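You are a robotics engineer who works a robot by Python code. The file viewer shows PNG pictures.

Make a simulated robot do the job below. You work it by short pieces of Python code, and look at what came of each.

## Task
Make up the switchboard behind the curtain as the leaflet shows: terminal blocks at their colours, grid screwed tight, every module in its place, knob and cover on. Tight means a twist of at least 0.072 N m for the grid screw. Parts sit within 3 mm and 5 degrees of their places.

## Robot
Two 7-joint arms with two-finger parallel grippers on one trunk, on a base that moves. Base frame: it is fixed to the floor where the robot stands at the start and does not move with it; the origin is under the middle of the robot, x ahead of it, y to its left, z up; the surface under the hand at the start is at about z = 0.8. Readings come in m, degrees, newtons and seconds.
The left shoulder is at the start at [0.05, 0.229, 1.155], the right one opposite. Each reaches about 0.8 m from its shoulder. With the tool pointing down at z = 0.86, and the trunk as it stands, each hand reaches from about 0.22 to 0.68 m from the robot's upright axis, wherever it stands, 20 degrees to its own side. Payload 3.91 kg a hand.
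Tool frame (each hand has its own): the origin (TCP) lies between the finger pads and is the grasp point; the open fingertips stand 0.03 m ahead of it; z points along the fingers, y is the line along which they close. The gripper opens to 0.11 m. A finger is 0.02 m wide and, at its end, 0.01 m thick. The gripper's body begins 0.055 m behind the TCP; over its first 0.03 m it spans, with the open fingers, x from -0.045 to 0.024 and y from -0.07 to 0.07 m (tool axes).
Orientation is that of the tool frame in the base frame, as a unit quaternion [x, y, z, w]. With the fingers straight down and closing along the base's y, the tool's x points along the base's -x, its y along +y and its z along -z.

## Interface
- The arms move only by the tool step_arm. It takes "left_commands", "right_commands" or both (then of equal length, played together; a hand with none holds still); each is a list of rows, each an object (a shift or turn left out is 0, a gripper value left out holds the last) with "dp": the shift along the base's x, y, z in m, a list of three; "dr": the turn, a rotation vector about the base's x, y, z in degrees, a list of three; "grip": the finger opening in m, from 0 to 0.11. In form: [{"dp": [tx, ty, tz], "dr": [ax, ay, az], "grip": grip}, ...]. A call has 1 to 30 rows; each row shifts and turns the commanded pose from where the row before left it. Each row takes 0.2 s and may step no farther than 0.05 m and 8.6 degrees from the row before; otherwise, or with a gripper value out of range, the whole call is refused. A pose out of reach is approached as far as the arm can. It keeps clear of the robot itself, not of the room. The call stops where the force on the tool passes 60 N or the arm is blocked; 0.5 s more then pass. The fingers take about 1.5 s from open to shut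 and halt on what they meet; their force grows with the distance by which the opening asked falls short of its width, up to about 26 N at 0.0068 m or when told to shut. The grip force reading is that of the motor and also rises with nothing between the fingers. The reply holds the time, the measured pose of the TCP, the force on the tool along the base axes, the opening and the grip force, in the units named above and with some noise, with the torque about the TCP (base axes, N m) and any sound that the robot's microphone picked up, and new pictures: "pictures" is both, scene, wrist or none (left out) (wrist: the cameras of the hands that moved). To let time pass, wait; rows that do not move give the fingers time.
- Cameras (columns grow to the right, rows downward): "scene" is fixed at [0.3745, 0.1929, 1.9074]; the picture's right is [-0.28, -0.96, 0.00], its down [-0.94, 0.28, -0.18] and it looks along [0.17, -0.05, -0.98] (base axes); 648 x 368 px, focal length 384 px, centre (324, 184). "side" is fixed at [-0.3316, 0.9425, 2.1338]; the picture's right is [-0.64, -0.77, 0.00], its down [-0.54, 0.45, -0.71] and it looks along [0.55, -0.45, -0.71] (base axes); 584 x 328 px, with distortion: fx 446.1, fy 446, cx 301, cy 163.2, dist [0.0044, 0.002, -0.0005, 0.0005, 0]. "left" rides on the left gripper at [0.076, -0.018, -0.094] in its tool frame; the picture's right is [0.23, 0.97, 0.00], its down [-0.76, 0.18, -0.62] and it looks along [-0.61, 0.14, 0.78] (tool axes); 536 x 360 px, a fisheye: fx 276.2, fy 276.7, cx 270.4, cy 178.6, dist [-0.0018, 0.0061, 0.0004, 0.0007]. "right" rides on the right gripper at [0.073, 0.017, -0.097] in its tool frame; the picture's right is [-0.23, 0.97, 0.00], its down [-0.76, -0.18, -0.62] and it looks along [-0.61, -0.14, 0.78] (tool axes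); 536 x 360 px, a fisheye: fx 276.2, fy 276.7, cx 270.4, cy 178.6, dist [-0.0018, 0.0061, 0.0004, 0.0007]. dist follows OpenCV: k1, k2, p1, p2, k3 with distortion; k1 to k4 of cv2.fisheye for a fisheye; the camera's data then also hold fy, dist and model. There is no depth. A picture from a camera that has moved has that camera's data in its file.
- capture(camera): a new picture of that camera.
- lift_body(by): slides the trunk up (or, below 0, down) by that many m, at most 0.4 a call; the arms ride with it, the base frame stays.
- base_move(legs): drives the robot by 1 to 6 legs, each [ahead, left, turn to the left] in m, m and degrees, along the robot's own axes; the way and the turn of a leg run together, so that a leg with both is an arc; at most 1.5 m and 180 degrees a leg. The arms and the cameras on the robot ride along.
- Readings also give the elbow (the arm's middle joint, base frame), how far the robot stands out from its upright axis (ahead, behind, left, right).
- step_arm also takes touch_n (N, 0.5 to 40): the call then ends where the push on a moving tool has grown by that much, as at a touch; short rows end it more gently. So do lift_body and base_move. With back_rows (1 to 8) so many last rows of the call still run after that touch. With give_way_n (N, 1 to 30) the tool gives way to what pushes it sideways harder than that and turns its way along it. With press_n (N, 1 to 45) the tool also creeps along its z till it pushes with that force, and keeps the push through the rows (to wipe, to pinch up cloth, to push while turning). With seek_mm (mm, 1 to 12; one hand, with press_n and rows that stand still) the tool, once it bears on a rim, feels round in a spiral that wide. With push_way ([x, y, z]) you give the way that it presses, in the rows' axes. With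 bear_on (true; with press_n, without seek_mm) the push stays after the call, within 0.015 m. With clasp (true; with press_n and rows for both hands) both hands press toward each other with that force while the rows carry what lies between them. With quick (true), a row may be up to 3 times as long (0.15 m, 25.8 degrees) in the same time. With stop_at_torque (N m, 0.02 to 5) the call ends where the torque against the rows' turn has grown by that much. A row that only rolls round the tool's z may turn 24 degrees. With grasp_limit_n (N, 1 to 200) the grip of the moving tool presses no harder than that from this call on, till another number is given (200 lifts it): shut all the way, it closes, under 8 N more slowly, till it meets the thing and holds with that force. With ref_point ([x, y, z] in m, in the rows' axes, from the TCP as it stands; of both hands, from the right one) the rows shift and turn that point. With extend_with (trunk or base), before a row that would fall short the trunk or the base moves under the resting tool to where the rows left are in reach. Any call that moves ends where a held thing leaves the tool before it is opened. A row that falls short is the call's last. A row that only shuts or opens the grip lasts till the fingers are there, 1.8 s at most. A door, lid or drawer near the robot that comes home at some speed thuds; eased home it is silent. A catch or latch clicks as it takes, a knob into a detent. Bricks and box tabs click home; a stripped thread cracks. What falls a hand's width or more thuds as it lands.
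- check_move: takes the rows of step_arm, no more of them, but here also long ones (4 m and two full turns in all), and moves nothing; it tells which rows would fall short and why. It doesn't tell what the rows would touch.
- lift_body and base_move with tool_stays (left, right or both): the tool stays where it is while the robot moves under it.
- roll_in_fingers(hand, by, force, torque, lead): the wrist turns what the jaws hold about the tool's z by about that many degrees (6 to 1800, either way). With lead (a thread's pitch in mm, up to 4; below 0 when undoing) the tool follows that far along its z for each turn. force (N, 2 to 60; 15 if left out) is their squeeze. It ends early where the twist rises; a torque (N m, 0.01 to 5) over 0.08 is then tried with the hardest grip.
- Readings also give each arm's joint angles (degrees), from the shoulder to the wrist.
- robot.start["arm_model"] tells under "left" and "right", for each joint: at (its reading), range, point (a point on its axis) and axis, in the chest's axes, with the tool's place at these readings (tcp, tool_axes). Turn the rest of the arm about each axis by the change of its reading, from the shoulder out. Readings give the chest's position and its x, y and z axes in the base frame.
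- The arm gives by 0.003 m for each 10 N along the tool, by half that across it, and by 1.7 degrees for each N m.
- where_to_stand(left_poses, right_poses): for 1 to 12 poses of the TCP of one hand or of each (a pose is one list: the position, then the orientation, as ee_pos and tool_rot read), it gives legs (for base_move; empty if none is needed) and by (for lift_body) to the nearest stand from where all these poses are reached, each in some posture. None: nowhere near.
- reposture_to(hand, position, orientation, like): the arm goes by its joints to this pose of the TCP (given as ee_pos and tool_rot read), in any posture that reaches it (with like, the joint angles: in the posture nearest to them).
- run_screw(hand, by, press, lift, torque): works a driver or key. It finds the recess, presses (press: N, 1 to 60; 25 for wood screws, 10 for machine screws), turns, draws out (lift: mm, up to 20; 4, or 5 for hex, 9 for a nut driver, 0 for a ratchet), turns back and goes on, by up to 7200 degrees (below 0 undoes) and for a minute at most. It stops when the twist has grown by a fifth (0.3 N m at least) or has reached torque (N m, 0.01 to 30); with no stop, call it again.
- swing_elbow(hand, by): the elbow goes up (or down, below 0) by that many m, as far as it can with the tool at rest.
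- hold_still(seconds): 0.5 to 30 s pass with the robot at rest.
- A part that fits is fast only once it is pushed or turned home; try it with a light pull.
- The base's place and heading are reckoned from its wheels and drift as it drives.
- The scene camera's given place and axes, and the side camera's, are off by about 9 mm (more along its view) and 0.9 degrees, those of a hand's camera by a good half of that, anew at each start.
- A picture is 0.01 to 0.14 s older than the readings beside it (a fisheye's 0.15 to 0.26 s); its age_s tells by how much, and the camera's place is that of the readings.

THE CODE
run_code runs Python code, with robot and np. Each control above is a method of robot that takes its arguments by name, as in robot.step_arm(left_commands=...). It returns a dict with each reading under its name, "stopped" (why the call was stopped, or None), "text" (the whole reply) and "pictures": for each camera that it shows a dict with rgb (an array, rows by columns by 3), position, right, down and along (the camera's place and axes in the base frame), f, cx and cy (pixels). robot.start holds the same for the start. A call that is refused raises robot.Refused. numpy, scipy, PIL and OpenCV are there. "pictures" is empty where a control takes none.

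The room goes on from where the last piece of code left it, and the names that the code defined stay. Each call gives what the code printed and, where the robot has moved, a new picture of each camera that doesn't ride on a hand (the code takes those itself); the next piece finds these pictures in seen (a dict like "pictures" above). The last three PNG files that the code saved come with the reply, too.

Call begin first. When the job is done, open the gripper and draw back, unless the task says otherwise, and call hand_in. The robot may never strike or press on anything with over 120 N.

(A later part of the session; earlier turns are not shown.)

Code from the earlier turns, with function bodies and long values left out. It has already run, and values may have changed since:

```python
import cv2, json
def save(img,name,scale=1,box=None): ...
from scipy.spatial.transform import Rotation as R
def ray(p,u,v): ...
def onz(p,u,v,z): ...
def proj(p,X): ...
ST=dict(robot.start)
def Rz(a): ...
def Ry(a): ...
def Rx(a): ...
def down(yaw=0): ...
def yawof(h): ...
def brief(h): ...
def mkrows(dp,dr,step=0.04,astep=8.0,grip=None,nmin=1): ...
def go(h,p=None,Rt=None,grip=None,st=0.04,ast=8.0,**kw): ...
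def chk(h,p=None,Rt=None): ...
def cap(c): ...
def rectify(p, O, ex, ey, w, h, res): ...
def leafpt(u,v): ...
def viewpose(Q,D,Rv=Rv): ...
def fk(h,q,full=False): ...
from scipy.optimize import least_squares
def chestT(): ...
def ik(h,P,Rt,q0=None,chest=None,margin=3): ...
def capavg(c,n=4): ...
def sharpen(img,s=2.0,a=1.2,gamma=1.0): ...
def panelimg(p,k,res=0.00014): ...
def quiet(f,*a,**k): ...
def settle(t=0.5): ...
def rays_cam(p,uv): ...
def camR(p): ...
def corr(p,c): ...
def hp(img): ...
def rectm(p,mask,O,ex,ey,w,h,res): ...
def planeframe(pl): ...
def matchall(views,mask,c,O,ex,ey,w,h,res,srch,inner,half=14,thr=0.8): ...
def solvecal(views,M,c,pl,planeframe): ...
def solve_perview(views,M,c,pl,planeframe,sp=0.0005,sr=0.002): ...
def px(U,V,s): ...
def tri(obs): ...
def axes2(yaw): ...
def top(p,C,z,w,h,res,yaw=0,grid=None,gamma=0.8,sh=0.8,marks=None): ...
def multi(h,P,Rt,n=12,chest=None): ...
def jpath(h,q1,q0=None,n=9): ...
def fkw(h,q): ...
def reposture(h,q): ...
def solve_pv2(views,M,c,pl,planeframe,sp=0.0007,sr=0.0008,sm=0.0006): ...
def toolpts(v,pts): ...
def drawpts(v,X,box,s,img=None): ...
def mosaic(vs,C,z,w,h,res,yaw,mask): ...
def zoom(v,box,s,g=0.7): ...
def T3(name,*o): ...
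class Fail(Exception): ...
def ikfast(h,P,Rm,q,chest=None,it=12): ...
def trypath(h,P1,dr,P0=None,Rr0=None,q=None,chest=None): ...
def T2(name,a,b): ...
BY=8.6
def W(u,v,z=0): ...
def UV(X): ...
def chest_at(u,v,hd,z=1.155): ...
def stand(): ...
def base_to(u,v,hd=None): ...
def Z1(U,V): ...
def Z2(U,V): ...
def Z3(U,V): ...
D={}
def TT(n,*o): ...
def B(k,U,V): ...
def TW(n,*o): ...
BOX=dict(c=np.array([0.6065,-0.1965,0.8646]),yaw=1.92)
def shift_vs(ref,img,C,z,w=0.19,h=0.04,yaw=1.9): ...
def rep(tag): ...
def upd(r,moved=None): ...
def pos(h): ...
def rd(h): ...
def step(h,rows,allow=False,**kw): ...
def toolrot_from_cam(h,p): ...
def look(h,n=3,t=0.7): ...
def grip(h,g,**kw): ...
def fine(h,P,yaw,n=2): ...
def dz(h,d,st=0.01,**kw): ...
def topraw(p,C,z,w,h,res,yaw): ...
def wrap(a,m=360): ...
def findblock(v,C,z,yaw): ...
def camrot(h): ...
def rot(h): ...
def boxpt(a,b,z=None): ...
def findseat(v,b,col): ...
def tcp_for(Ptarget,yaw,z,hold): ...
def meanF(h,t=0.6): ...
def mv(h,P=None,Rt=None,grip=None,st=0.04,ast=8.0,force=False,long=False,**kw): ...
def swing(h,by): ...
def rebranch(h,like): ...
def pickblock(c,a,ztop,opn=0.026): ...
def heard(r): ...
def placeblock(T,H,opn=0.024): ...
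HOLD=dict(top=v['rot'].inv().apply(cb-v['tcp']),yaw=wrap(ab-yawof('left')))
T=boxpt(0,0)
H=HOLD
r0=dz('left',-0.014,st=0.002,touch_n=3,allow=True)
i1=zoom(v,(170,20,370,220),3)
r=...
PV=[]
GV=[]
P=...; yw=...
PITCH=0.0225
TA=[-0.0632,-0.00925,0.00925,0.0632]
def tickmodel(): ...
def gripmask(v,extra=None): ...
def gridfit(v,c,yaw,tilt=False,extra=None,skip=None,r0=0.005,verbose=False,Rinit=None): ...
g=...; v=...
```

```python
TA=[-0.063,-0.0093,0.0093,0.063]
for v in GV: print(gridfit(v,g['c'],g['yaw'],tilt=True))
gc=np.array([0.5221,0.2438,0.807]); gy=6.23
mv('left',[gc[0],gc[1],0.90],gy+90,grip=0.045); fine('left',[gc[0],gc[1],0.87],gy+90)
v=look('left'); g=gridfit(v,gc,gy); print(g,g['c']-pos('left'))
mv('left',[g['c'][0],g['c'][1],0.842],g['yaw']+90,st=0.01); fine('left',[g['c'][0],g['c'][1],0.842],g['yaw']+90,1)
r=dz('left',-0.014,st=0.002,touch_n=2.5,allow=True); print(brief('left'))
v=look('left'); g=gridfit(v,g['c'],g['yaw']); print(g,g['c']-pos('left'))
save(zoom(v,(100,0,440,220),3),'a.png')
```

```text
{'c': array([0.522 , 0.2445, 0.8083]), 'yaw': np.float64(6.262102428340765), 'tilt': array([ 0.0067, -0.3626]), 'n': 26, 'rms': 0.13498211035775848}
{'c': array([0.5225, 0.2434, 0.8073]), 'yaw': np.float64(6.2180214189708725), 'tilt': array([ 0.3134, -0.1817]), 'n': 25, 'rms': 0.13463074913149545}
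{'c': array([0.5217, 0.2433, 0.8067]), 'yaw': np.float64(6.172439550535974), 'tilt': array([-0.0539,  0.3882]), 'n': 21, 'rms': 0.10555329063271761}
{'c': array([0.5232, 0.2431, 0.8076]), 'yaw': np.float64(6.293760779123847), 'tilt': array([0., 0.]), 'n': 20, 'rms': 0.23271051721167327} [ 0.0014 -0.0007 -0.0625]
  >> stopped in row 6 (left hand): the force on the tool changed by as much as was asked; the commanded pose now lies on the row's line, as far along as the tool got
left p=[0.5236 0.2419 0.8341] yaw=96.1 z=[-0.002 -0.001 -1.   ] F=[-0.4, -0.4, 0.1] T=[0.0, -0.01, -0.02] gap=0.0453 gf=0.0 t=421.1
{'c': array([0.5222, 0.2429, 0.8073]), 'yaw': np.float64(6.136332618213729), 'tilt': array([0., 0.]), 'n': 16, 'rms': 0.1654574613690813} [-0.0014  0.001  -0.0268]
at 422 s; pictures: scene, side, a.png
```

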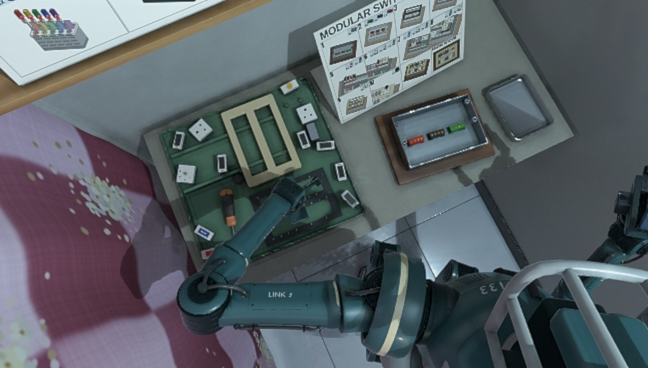

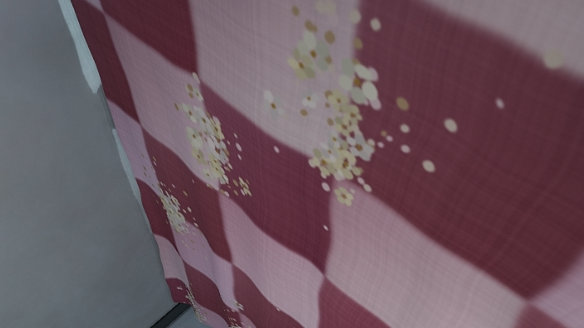

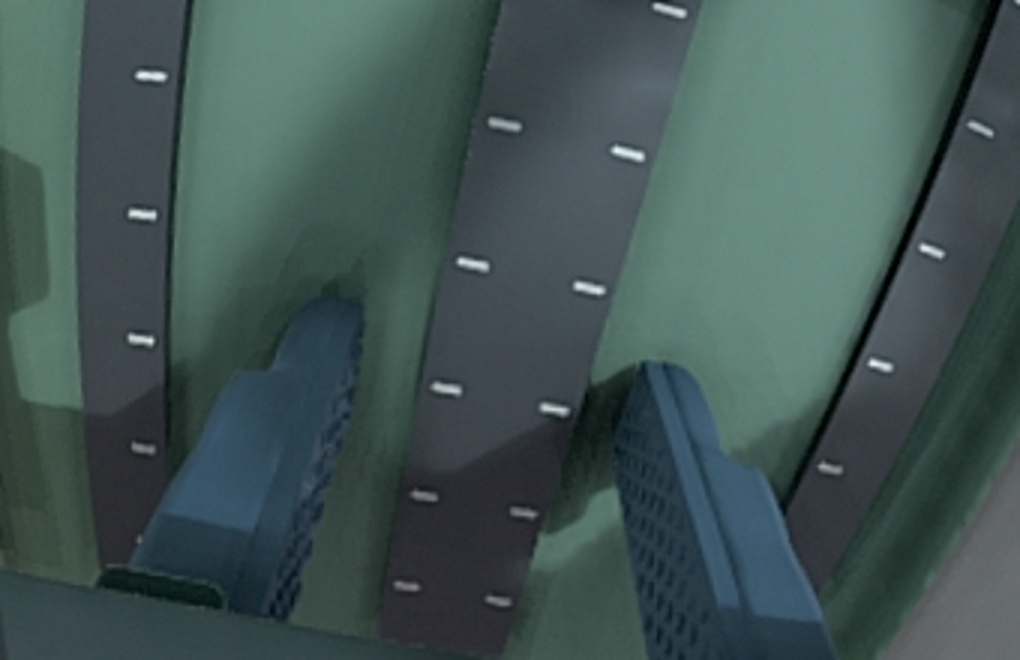

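```python
step('left',[{'dp':[-0.0012,0.0008,0]}]); grip('left',0); print(brief('left'))
dz('left',0.02,st=0.005); v=look('left'); print(brief('left'))
g=gridfit(v,pos('left')-[0,0,0.0268],yawof('left')-90,tilt=True); print(g,g['c']-pos('left'))
print(gridfit(v,g['c'],g['yaw']))
save(zoom(v,(0,0,536,220),2.5),'a.png')
```

```text
left p=[0.5225 0.2431 0.8341] yaw=96.2 z=[-0.     0.001 -1.   ] F=[-1.0, 0.7, -1.0] T=[-0.01, -0.04, -0.01] gap=0.0264 gf=25.7 t=423.0
left p=[0.5227 0.2432 0.8541] yaw=96.2 z=[-0.002  0.001 -1.   ] F=[0.4, 0.5, -1.5] T=[-0.01, 0.0, -0.05] gap=0.0263 gf=26.1 t=425.0
{'c': array([0.5228, 0.243 , 0.8273]), 'yaw': np.float64(6.309580522826991), 'tilt': array([0.3088, 0.148 ]), 'n': 14, 'rms': 0.13517418165767556} [ 0.0001 -0.0002 -0.0268]
{'c': array([0.5228, 0.243 , 0.8273]), 'yaw': np.float64(6.295919198728216), 'tilt': array([0., 0.]), 'n': 14, 'rms': 0.19301941580522355}
at 425 s; pictures: scene, side, a.png
```

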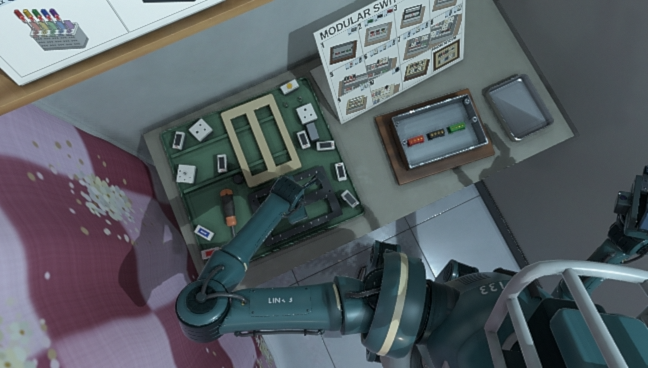

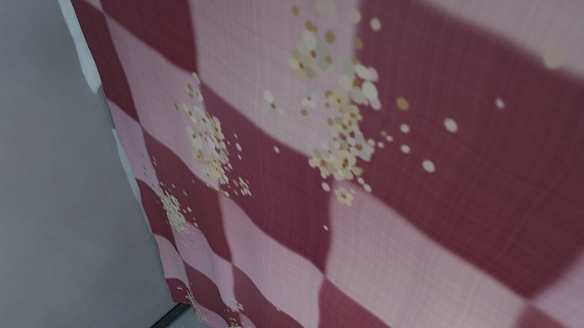

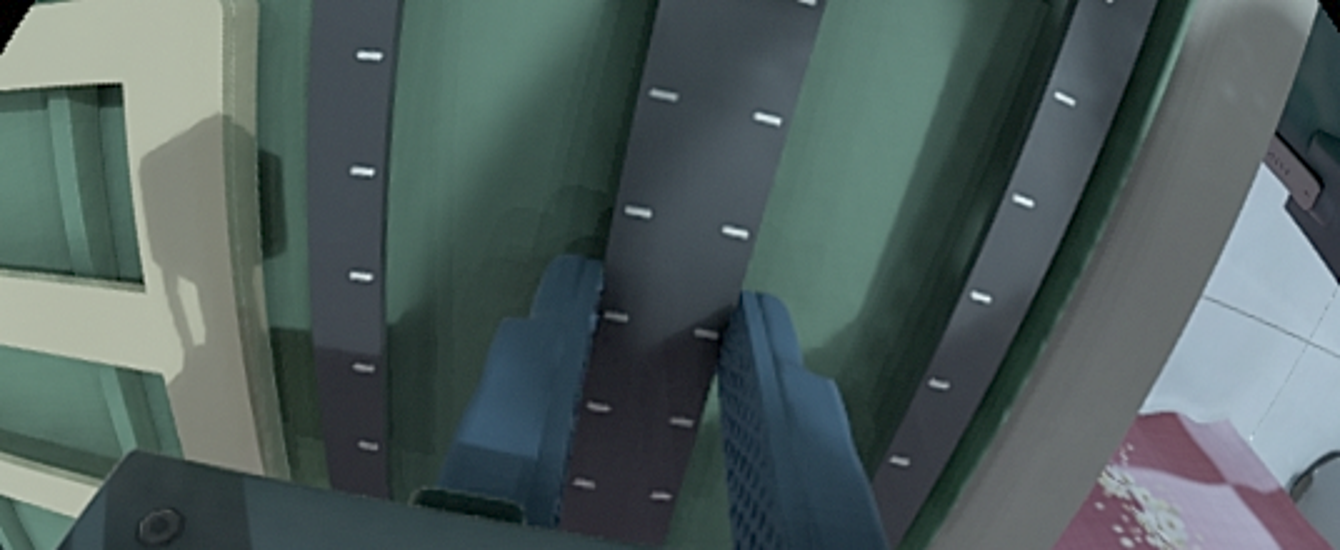

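```python
dz('left',0.09,st=0.015)
mv('left',W(0.60,0.0,0.945),BOX['yaw']+90,st=0.02)
mv('left',boxpt(-0.035,0,0.94),BOX['yaw']+90,st=0.02); fine('left',boxpt(-0.035,0,0.925),BOX['yaw']+90)
v=look('left'); print(brief('left'))
g=gridfit(v,pos('left')-[0,0,0.0268],yawof('left')-90,tilt=True); print(g,g['c']-pos('left'))
save(zoom(v,(0,0,536,220),2.5),'a.png')
for b in(0.062,0,-0.062):
    try: print(findblock(v,boxpt(0,b),0.8378,BOX['yaw']+90),boxpt(0,b))
    except Fail as e_: print(b,e_)
save(top(v,BOX['c'],0.8378,0.2,0.06,0.0002,BOX['yaw'],grid=0.01),'b.png')
```

```text
left p=[ 0.5709 -0.1964  0.9246] yaw=91.8 z=[-0.002 -0.002 -1.   ] F=[0.5, 0.1, 0.1] T=[-0.01, 0.02, 0.01] gap=0.0263 gf=26.0 t=433.5
{'c': array([ 0.5709, -0.1966,  0.8978]), 'yaw': np.float64(1.8772494978263727), 'tilt': array([0.1589, 0.0547]), 'n': 14, 'rms': 0.12212998341619564} [ 0.0001 -0.0003 -0.0268]
0.062 0 screws found []
(array([ 0.6059, -0.1941,  0.8378]), np.float64(91.82961077825138), np.float64(0.030134293104917803)) [ 0.6064 -0.195   0.8646]
-0.062 2 screws found [908 548]
at 433 s; pictures: scene, side, a.png, b.png
```

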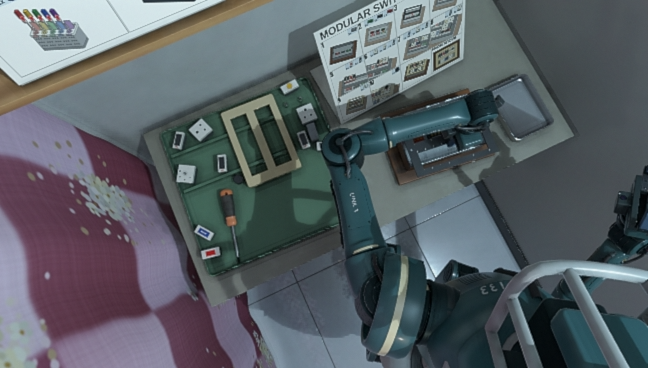

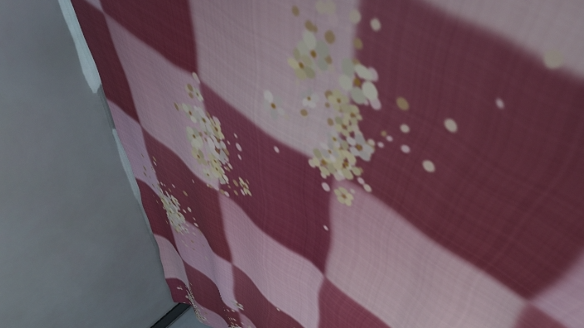

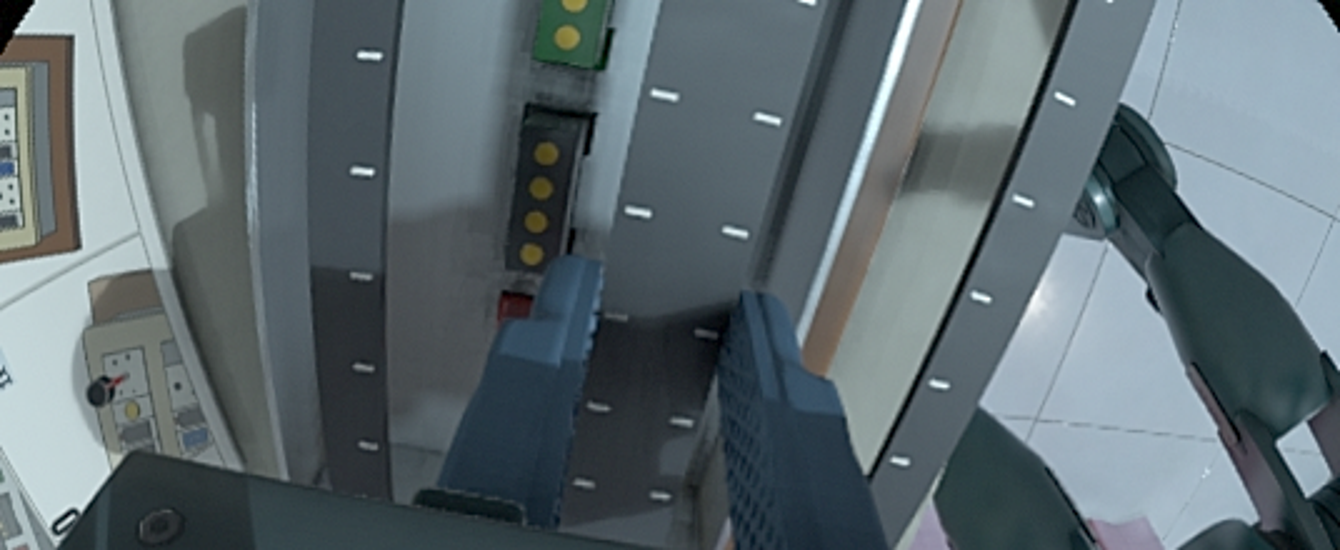

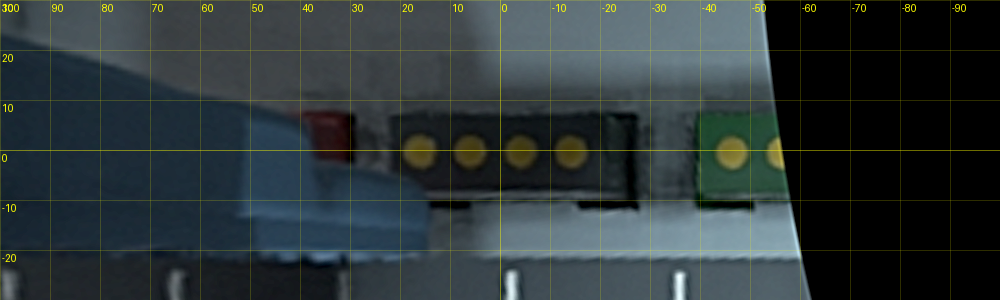

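```python
BOX['c']=np.array([0.6060,-0.1942,0.8646]); yw=1.86+90-0.06
P=np.array([0.6060-0.0001,-0.1942+0.0003,0.912]); mv('left',P,yw,st=0.015); fine('left',P,yw)
v=look('left'); print(brief('left'))
r=dz('left',-0.022,st=0.002,touch_n=2.5,allow=True); print(brief('left'))
v=look('left'); g=gridfit(v,pos('left')-[0,0,0.0268],yawof('left')-90,tilt=True); print(g,g['c']-pos('left'))
save(zoom(v,(0,0,536,220),2.5),'a.png')
```

```text
left p=[ 0.6056 -0.1936  0.9119] yaw=91.8 z=[ 0.003  0.001 -1.   ] F=[-0.6, -0.5, -0.7] T=[-0.02, -0.01, 0.01] gap=0.0263 gf=26.0 t=436.3
  >> stopped in row 9 (left hand): the force on the tool changed by as much as was asked; the commanded pose now lies on the row's line, as far along as the tool got
left p=[ 0.6061 -0.1944  0.8972] yaw=91.7 z=[ 0.004  0.001 -1.   ] F=[0.7, -0.2, -1.0] T=[-0.03, 0.03, 0.01] gap=0.0263 gf=25.7 t=438.7
{'c': array([ 0.6064, -0.1946,  0.8706]), 'yaw': np.float64(1.7866541837576981), 'tilt': array([ 0.3349, -0.1779]), 'n': 14, 'rms': 0.11416225791713727} [ 0.0002 -0.0002 -0.0267]
at 439 s; pictures: scene, side, a.png
```

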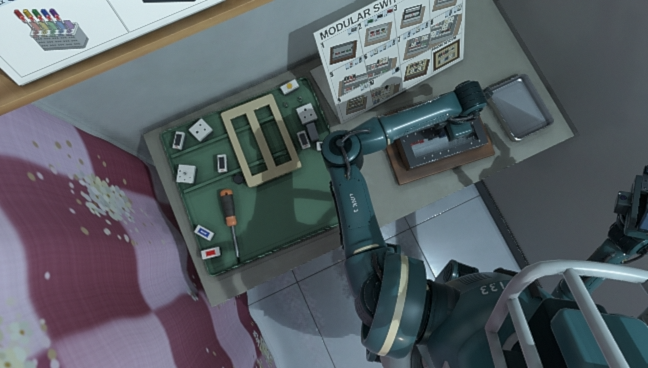

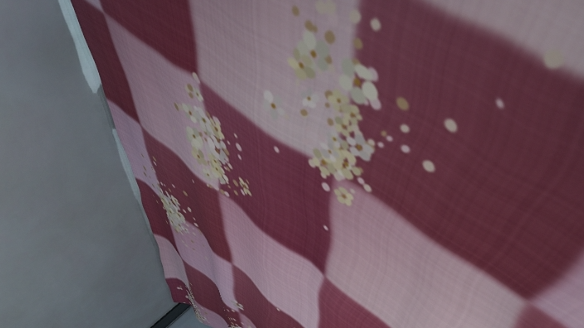

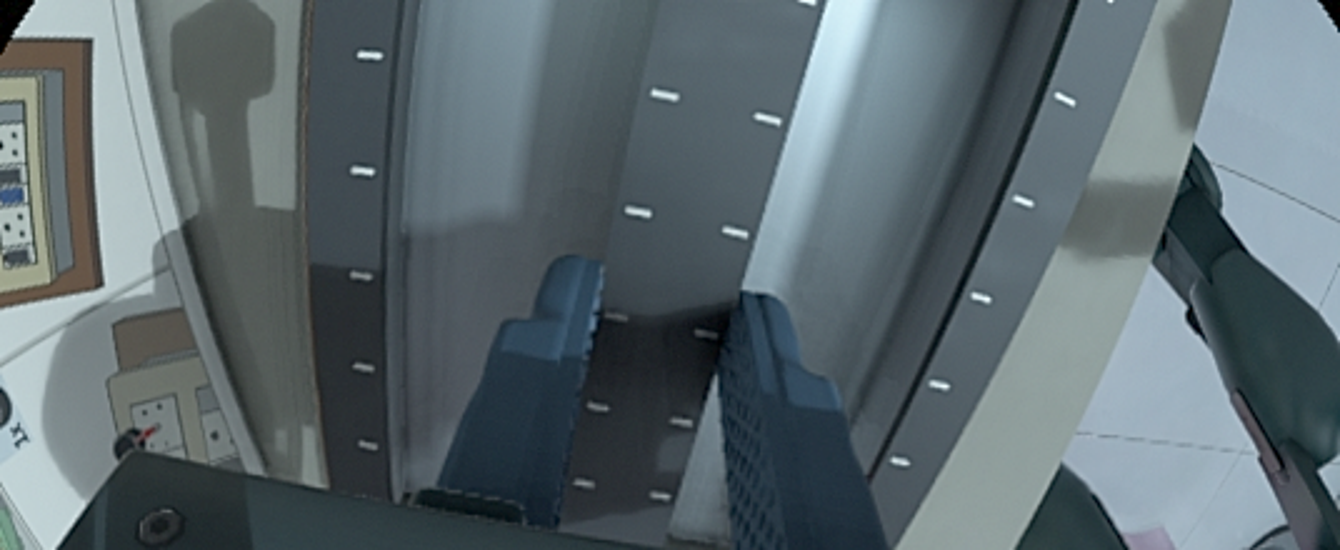

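```python
r=step('left',[{}]*8,press_n=6,allow=True); print(brief('left'))
grip('left',0.042); dz('left',0.04,st=0.01); grip('left',0.11)
GV=[]
for P,yw in((boxpt(0.03,0.10,0.925),90),(boxpt(0.03,-0.06,0.925),90),(boxpt(0.055,0,0.97),0)):
    mv('left',P,BOX['yaw']+yw); GV.append(look('left')); print(gridfit(GV[-1],boxpt(0,0,0.870),BOX['yaw'],tilt=True))
save(np.hstack([top(GV[0],boxpt(0.028,0.095),0.870,0.06,0.1,0.00012,BOX['yaw']),top(GV[1],boxpt(0.028,-0.095),0.870,0.06,0.1,0.00012,BOX['yaw'])]),'a.png'); save(zoom(GV[2],(0,0,536,220),2.5),'b.png')
```

```text
left p=[ 0.6063 -0.1943  0.8967] yaw=91.8 z=[ 0.002 -0.    -1.   ] F=[-1.7, -1.9, 5.3] T=[0.01, 0.08, -0.03] gap=0.0263 gf=26.1 t=441.2
{'c': array([ 0.6069, -0.1931,  0.8689]), 'yaw': np.float64(1.7053694829373827), 'tilt': array([-0.1135, -0.1179]), 'n': 12, 'rms': 0.13142899877641517}
{'c': array([ 0.6062, -0.1939,  0.8695]), 'yaw': np.float64(1.6819559322862991), 'tilt': array([ 0.2948, -0.0153]), 'n': 17, 'rms': 0.14845110964295408}
{'c': array([ 0.605 , -0.1927,  0.8709]), 'yaw': np.float64(1.566794553888392), 'tilt': array([0.0605, 0.4234]), 'n': 19, 'rms': 0.1572953845252276}
at 452 s; pictures: scene, side, a.png, b.png
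```

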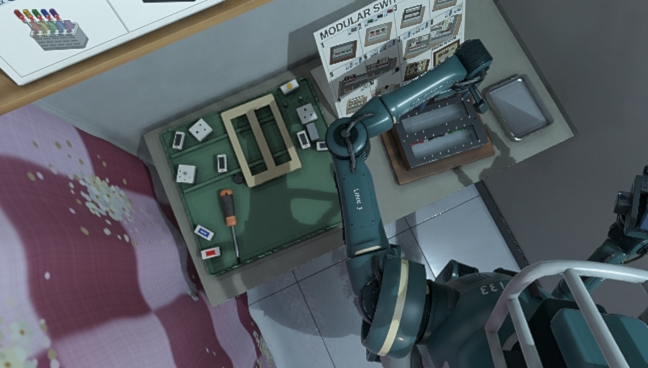

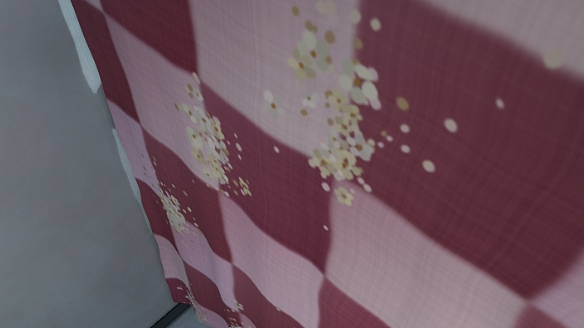

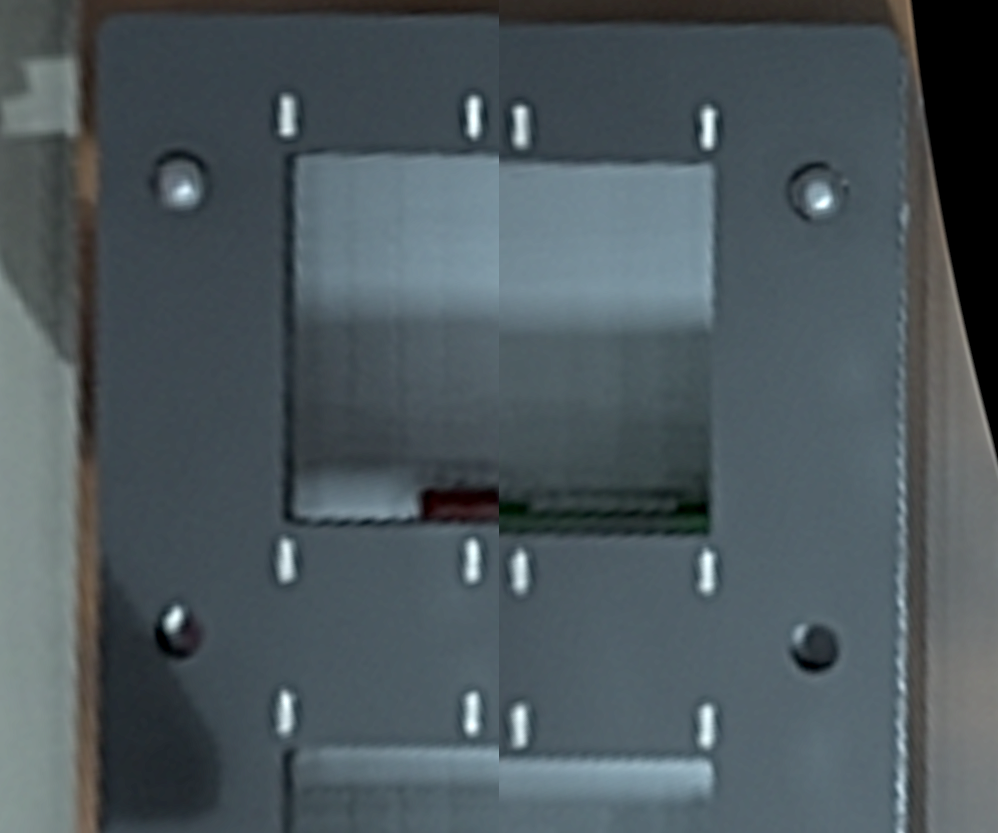

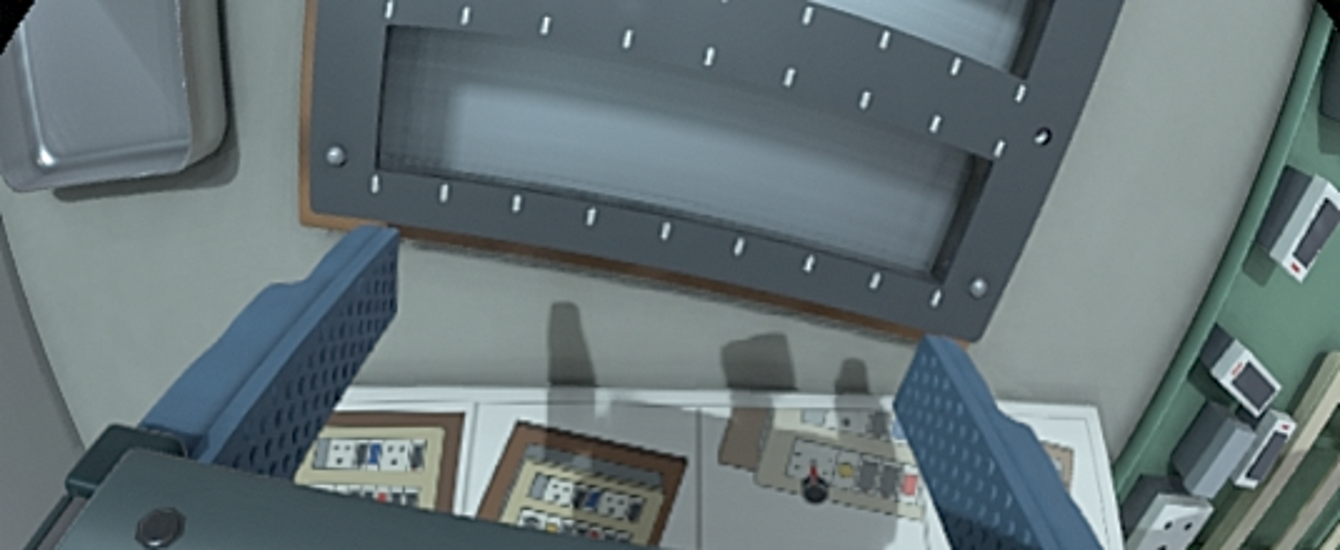

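```python
GRID=dict(c=np.array([0.6061,-0.1933,0.8698]),yaw=1.68)
def gridpt(a,b,z=None,G=None):
    G=G or GRID; a1,a2=axes2(G['yaw']); P=G['c']+a*a1+b*a2
    if z is not None: P[2]=z
    return P
mv('left',W(0.66,0.0,0.98),BY+10,grip=0.05)
mv('left',W(0.825,0.05,0.93),BY+5); print(ST['left_joint angles'])
SV=[]
for P,yw in((W(0.835,0.045,0.885),2),(W(0.80,0.045,0.885),2),(W(0.83,0.06,0.885),50)):
    mv('left',P,BY+yw); SV.append(look('left',6)); print(ST['left_joint angles'])
save(np.vstack([zoom(v,(170,30,370,170),5.5) for v in SV[:2]]),'a.png'); save(zoom(SV[2],(170,30,370,170),5.5),'b.png')
```

```text
[74.4, 64.9, -72.2, 59.4, -97.7, 90.0, -141.0]
[69.7, 63.0, -72.9, 56.2, -97.3, 83.8, -145.7]
[69.3, 68.7, -75.9, 68.6, -94.8, 82.6, -138.7]
[70.1, 64.8, -73.9, 56.5, -95.8, 83.7, -99.4]
at 461 s; pictures: scene, side, a.png, b.png
```

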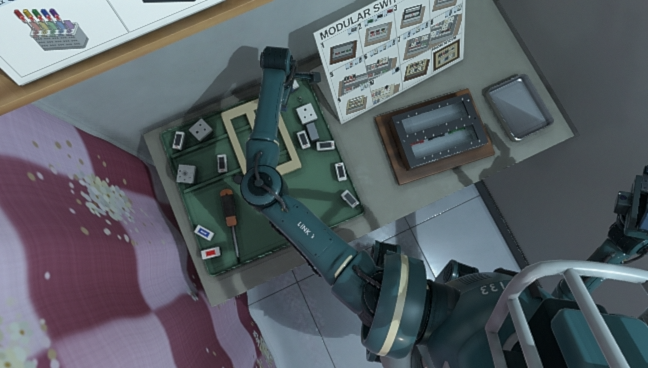

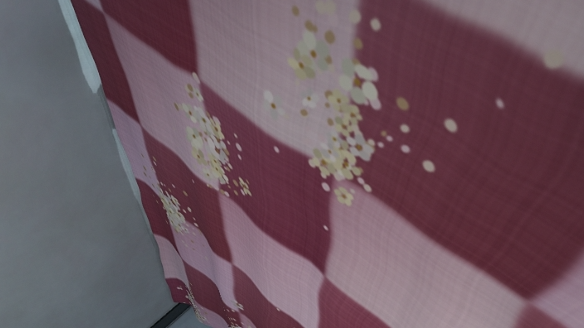

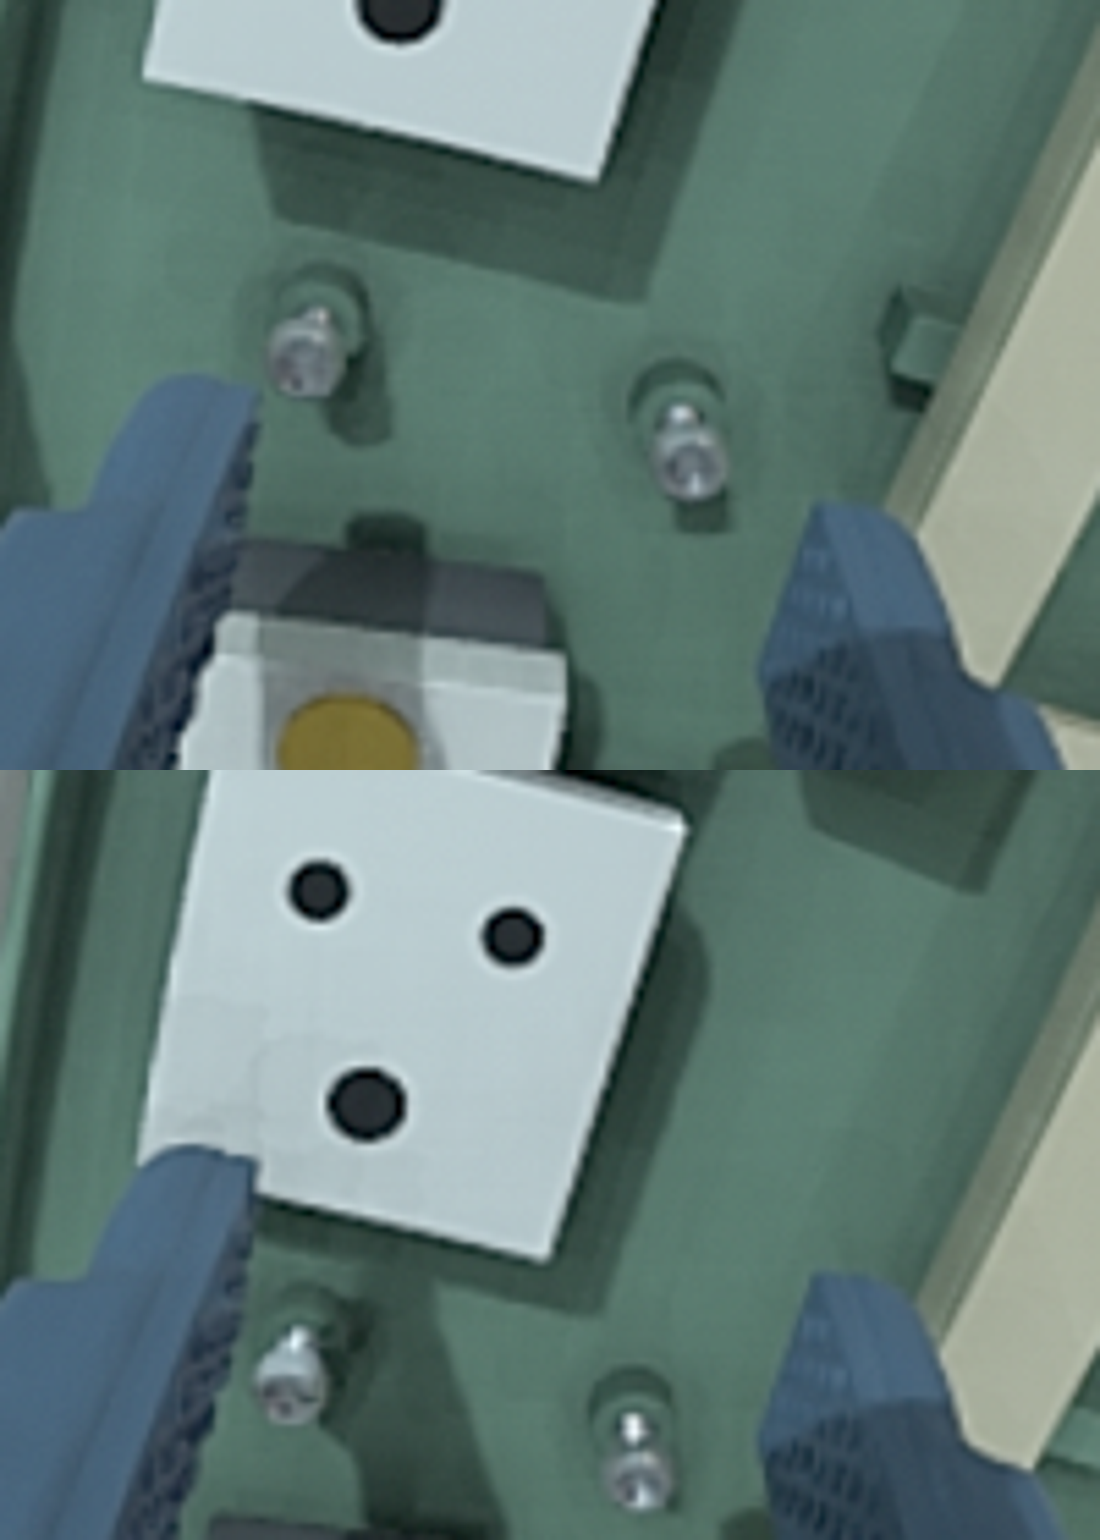

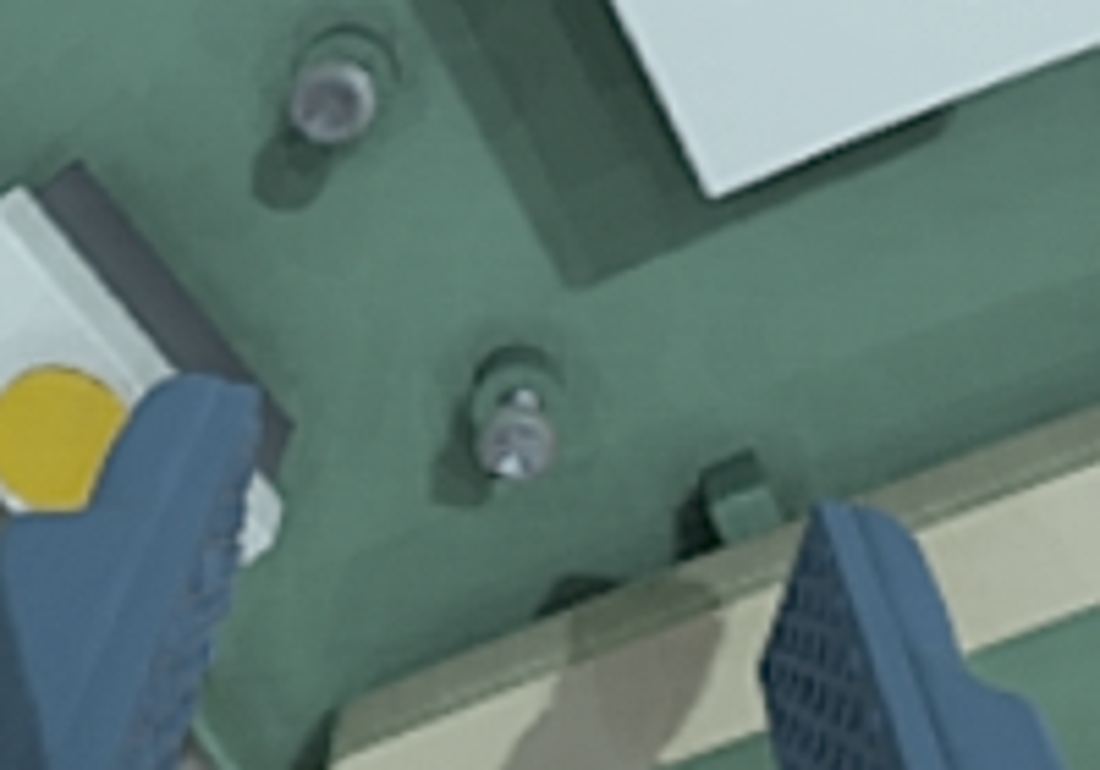

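```python
def S(k,U,V): return (SV[k],tuple(np.array(px(U,V,5.5))+[170,30]))
TT('scr2',S(0,304,367),S(1,290,628),S(2,332,105)); TT('scr1',S(0,691,470),S(1,638,715),S(2,514,450)); TT('col1',S(0,680,405),S(1,632,648),S(2,518,392)); TT('earth',S(0,399,2),S(1,367,334))
save(np.hstack([np.vstack([top(v,D[n],D[n][2],0.025,0.025,0.00008,yawof('left')-48 if k<2 else yawof('left'),grid=0.005) for n in('scr1','scr2')]) for k,v in enumerate(SV)]),'a.png')
```

```text
scr2 [0.8332 0.0223 0.8237] [0.74 0.47 1.2 ]
scr1 [0.8359 0.0671 0.8222] [0.58 0.47 1.03]
col1 [0.8351 0.0667 0.8068] [0.63 0.92 1.21]
earth [0.7907 0.0248 0.8333] [0.02 0.02]
at 461 s; pictures: a.png
```

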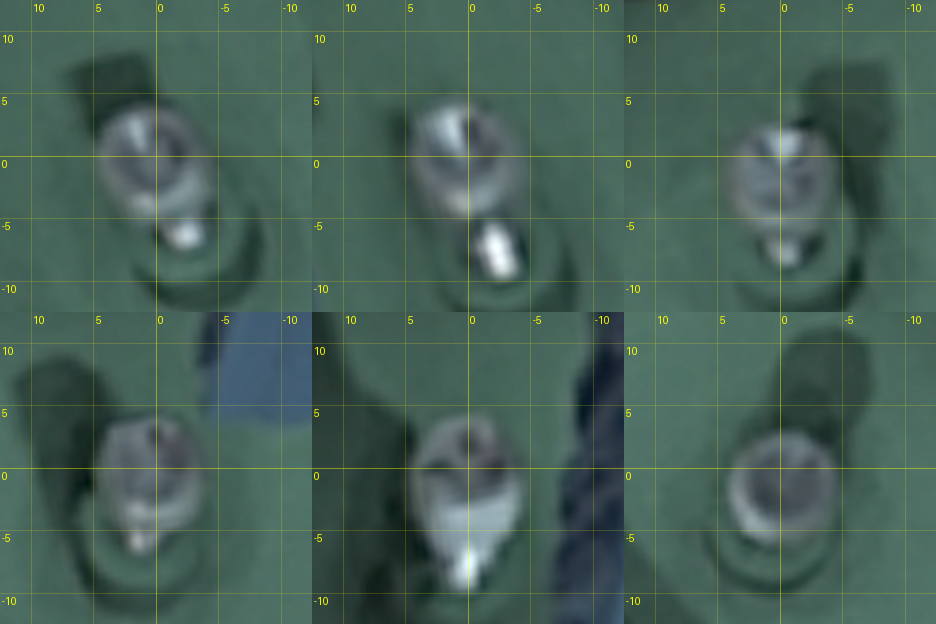

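```python
yw=BY+2
def findhead(v,C,z,yaw,rad=0.004):
    img,f=topraw(v,C,z,0.024,0.024,0.0001,yaw); g=cv2.GaussianBlur(img,(0,0),2).astype(float)+3
    return img,f,g
s1=D['scr1'].copy()
mv('left',[s1[0],s1[1],0.885],yw,grip=0.02); fine('left',[s1[0],s1[1],0.860],yw)
v=look('left',6); print(brief('left'))
save(np.hstack([zoom(v,(200,50,340,190),4),top(v,pos('left'),0.822,0.028,0.028,0.00005,yw,grid=0.002)]),'a.png')
```

```text
left p=[0.8161 0.1918 0.8601] yaw=10.6 z=[ 0.002 -0.001 -1.   ] F=[1.2, -0.3, 0.3] T=[-0.04, 0.03, 0.01] gap=0.0199 gf=0.0 t=463.7
at 464 s; pictures: scene, side, a.png
```

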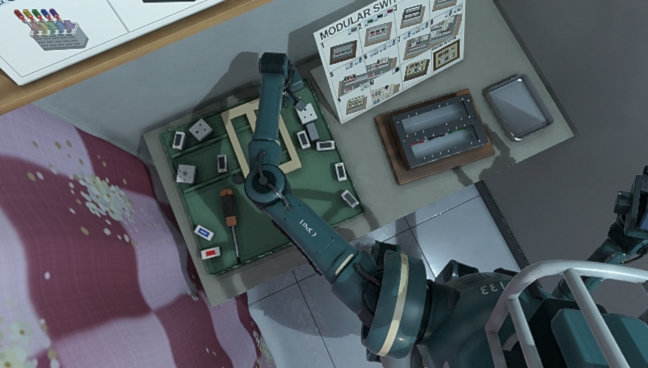

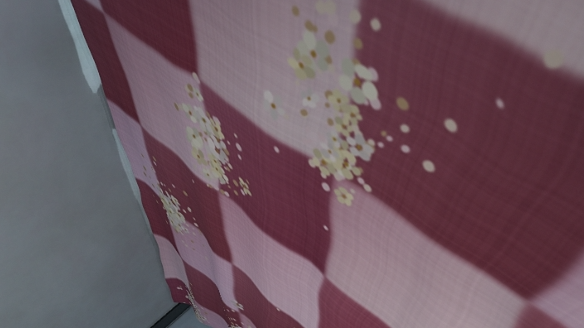

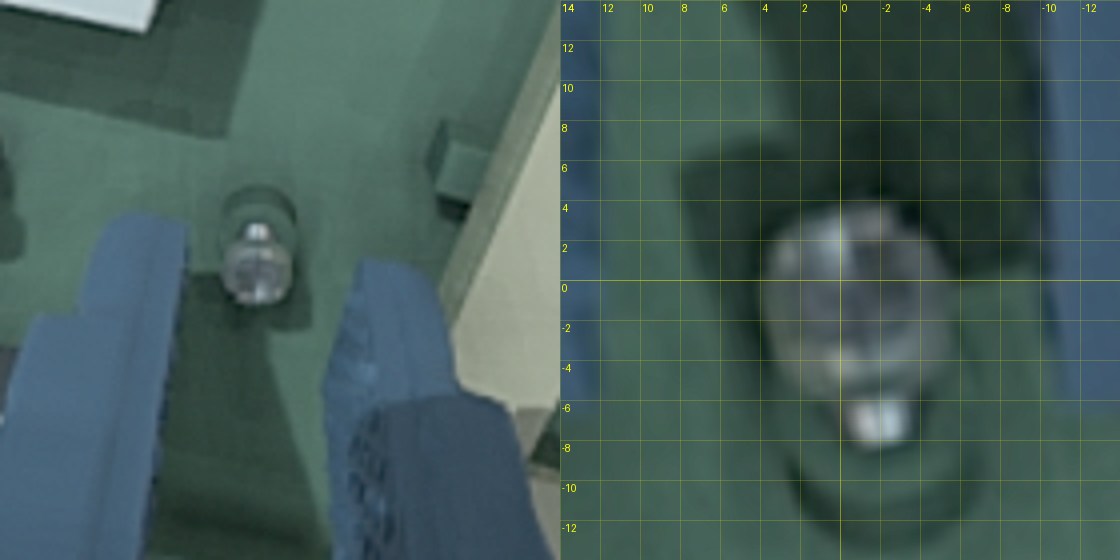

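```python
a1,a2=axes2(yw); P=pos('left')-0.0003*a1-0.0006*a2
mv('left',[P[0],P[1],0.847],yw,st=0.004,touch_n=3); v0=look('left',4); print(brief('left'))
grip('left',0); print(brief('left')); v1_=look('left',4)
r=dz('left',0.012,st=0.002,touch_n=6,allow=True); dz('left',0.03,st=0.01); v=look('left',6); print(brief('left'))
save(np.hstack([zoom(x,(210,70,310,190),4.5) for x in(v0,v1_,v)]),'a.png')
```

```text
left p=[0.8169 0.1907 0.8474] yaw=10.6 z=[ 0.001 -0.001 -1.   ] F=[0.5, 0.4, -0.3] T=[0.01, 0.01, -0.02] gap=0.0199 gf=0.1 t=465.6
left p=[0.8171 0.1908 0.8476] yaw=10.6 z=[-0.005  0.    -1.   ] F=[0.1, -0.3, 0.7] T=[0.0, -0.01, 0.0] gap=0.008 gf=25.6 t=466.4
left p=[0.8167 0.1913 0.8891] yaw=10.7 z=[-0.006  0.001 -1.   ] F=[-0.7, -0.7, -0.2] T=[-0.01, 0.01, -0.01] gap=0.008 gf=25.9 t=470.4
at 470 s; pictures: scene, side, a.png
```

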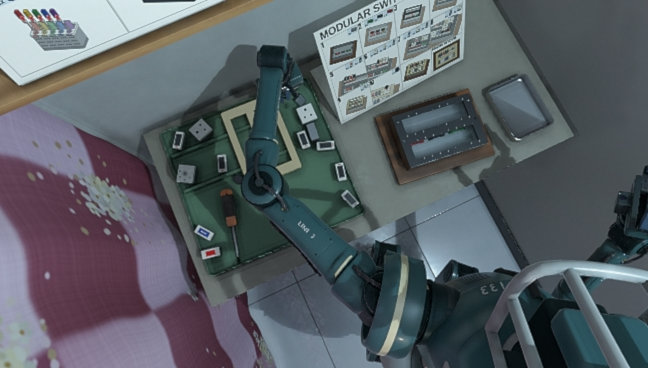

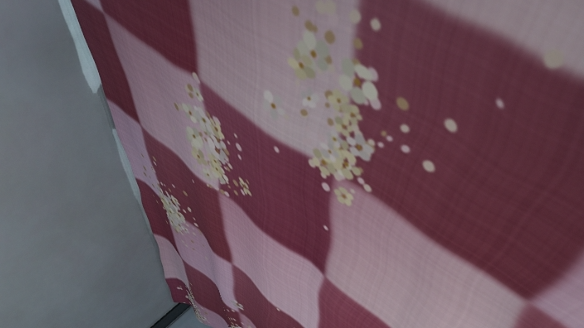

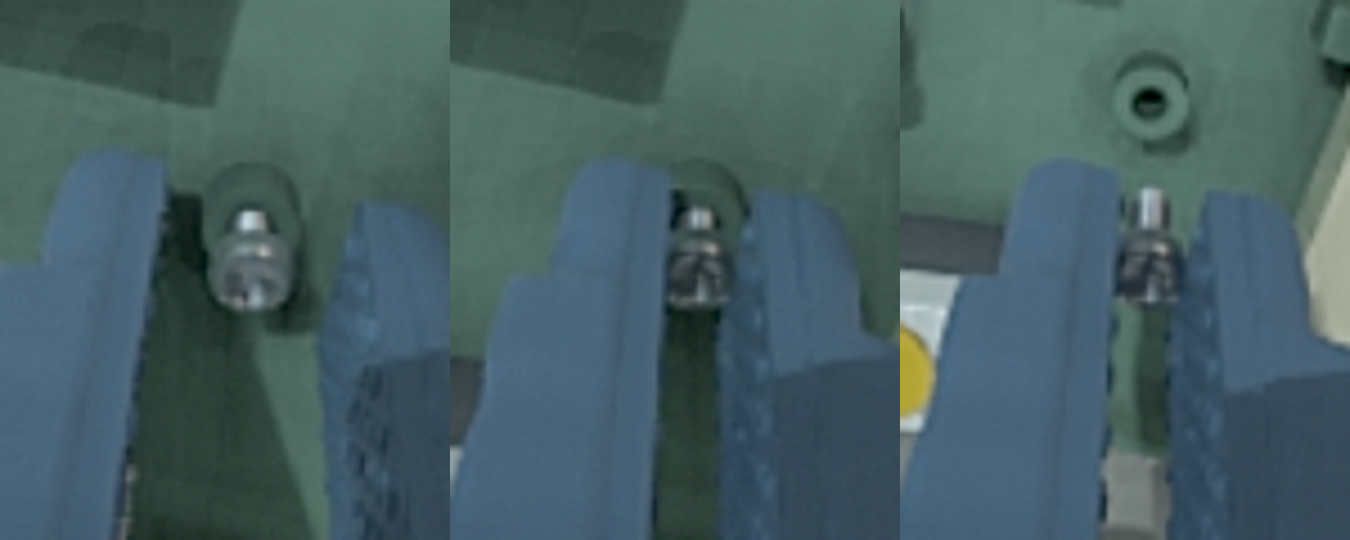

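```python
def intool(v,u,w,zt):
    d=v['rot'].inv().apply(ray(v,u,w)); o=v['rot'].inv().apply(v['position']-v['tcp']); return o+d*(zt-o[2])/d[2]
print('tip',intool(v,*(np.array(px(251,196,4.5))+[210,70]),0.0445),'head',intool(v,*(np.array(px(249,280,4.5))+[210,70]),0.0255))
dz('left',0.06,st=0.03)
mv('left',W(0.66,-0.02,0.96),GRID['yaw'])
HB=0.1031
P=gridpt(0,HB,0.935); mv('left',P,GRID['yaw']); fine('left',P,GRID['yaw'])
v=look('left'); g=gridfit(v,GRID['c'],GRID['yaw']); print(g,brief('left'))
hole=gridpt(0,HB,G=g); P=np.array([hole[0],hole[1],g['c'][2]+0.0445+0.003]); mv('left',P,GRID['yaw'],st=0.01)
v=look('left',6); g=gridfit(v,g['c'],g['yaw']); hole=gridpt(0,HB,G=g); print(g,hole-pos('left'))
save(np.hstack([zoom(v,(200,50,340,190),4),top(v,hole,hole[2],0.028,0.028,0.00005,GRID['yaw'],grid=0.002)]),'a.png')
```

```text
tip [0.0011 0.0001 0.0445] head [-0.0003  0.0003  0.0255]
{'c': array([ 0.6053, -0.194 ,  0.8698]), 'yaw': np.float64(1.6802697262550064), 'tilt': array([0., 0.]), 'n': 23, 'rms': 0.1893318588089835} left p=[ 0.6029 -0.0903  0.9345] yaw=1.6 z=[-0.003  0.004 -1.   ] F=[-1.3, 0.1, 0.0] T=[0.01, -0.01, 0.01] gap=0.008 gf=25.8 t=475.9
{'c': array([ 0.6057, -0.1936,  0.8692]), 'yaw': np.float64(1.6879997799202207), 'tilt': array([0., 0.]), 'n': 22, 'rms': 0.16690685746094314} [-0.0002  0.0008 -0.0482]
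at 477 s; pictures: scene, side, a.png
```

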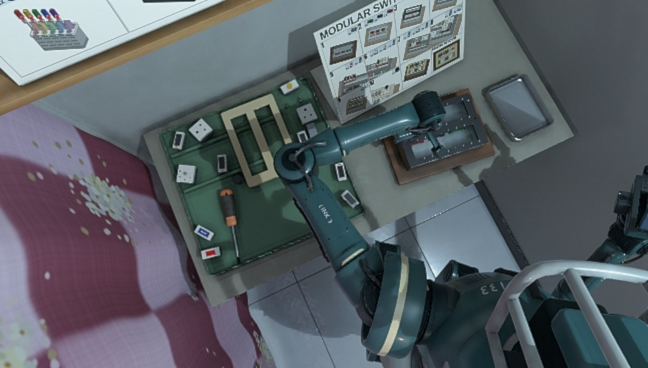

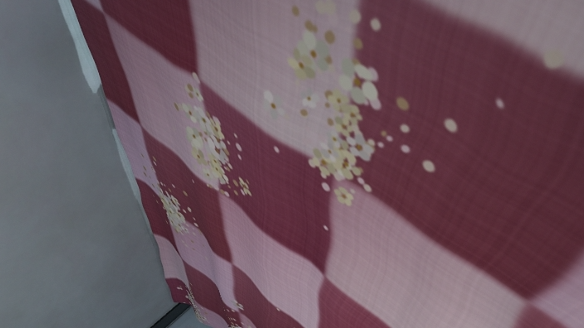

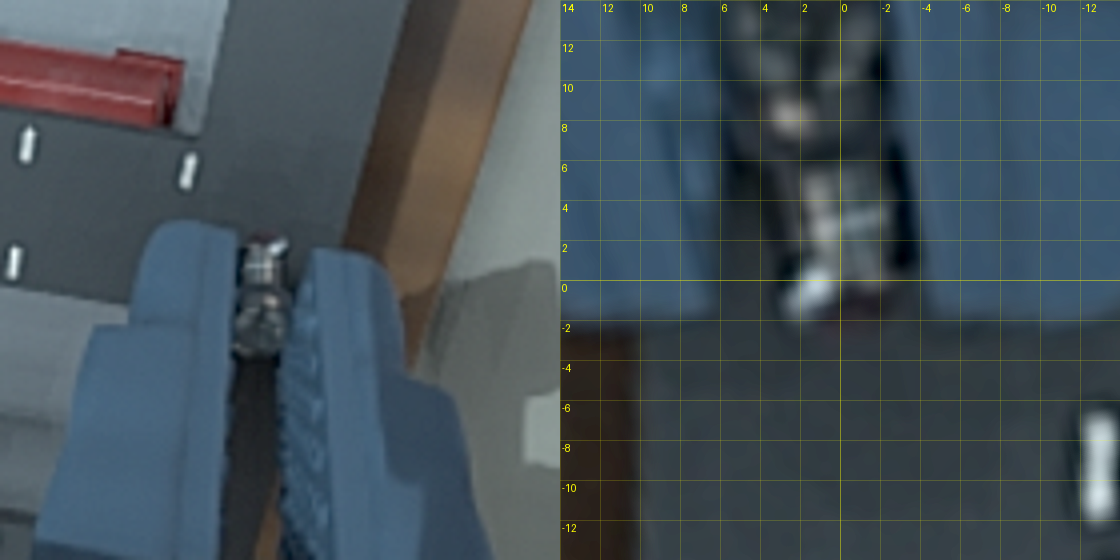

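```python
step('left',[{'dp':[0,0.0008,-0.001]}])
r=dz('left',-0.016,st=0.0015,touch_n=2,allow=True); print(brief('left'))
v=look('left',6); g=gridfit(v,g['c'],g['yaw']); hole=gridpt(0,HB,G=g); print(hole-pos('left'))
save(np.hstack([zoom(v,(200,50,340,190),4)]),'a.png')
```

```text
>> stopped in row 11 (left hand): the force on the tool changed by as much as was asked; the commanded pose now lies on the row's line, as far along as the tool got
left p=[ 0.6025 -0.0924  0.9016] yaw=1.5 z=[ 0.006  0.001 -1.   ] F=[-0.1, 0.0, 0.4] T=[0.01, -0.01, 0.01] gap=0.008 gf=26.3 t=480.7
[ 0.      0.0005 -0.0306]
at 481 s; pictures: scene, side, a.png
```

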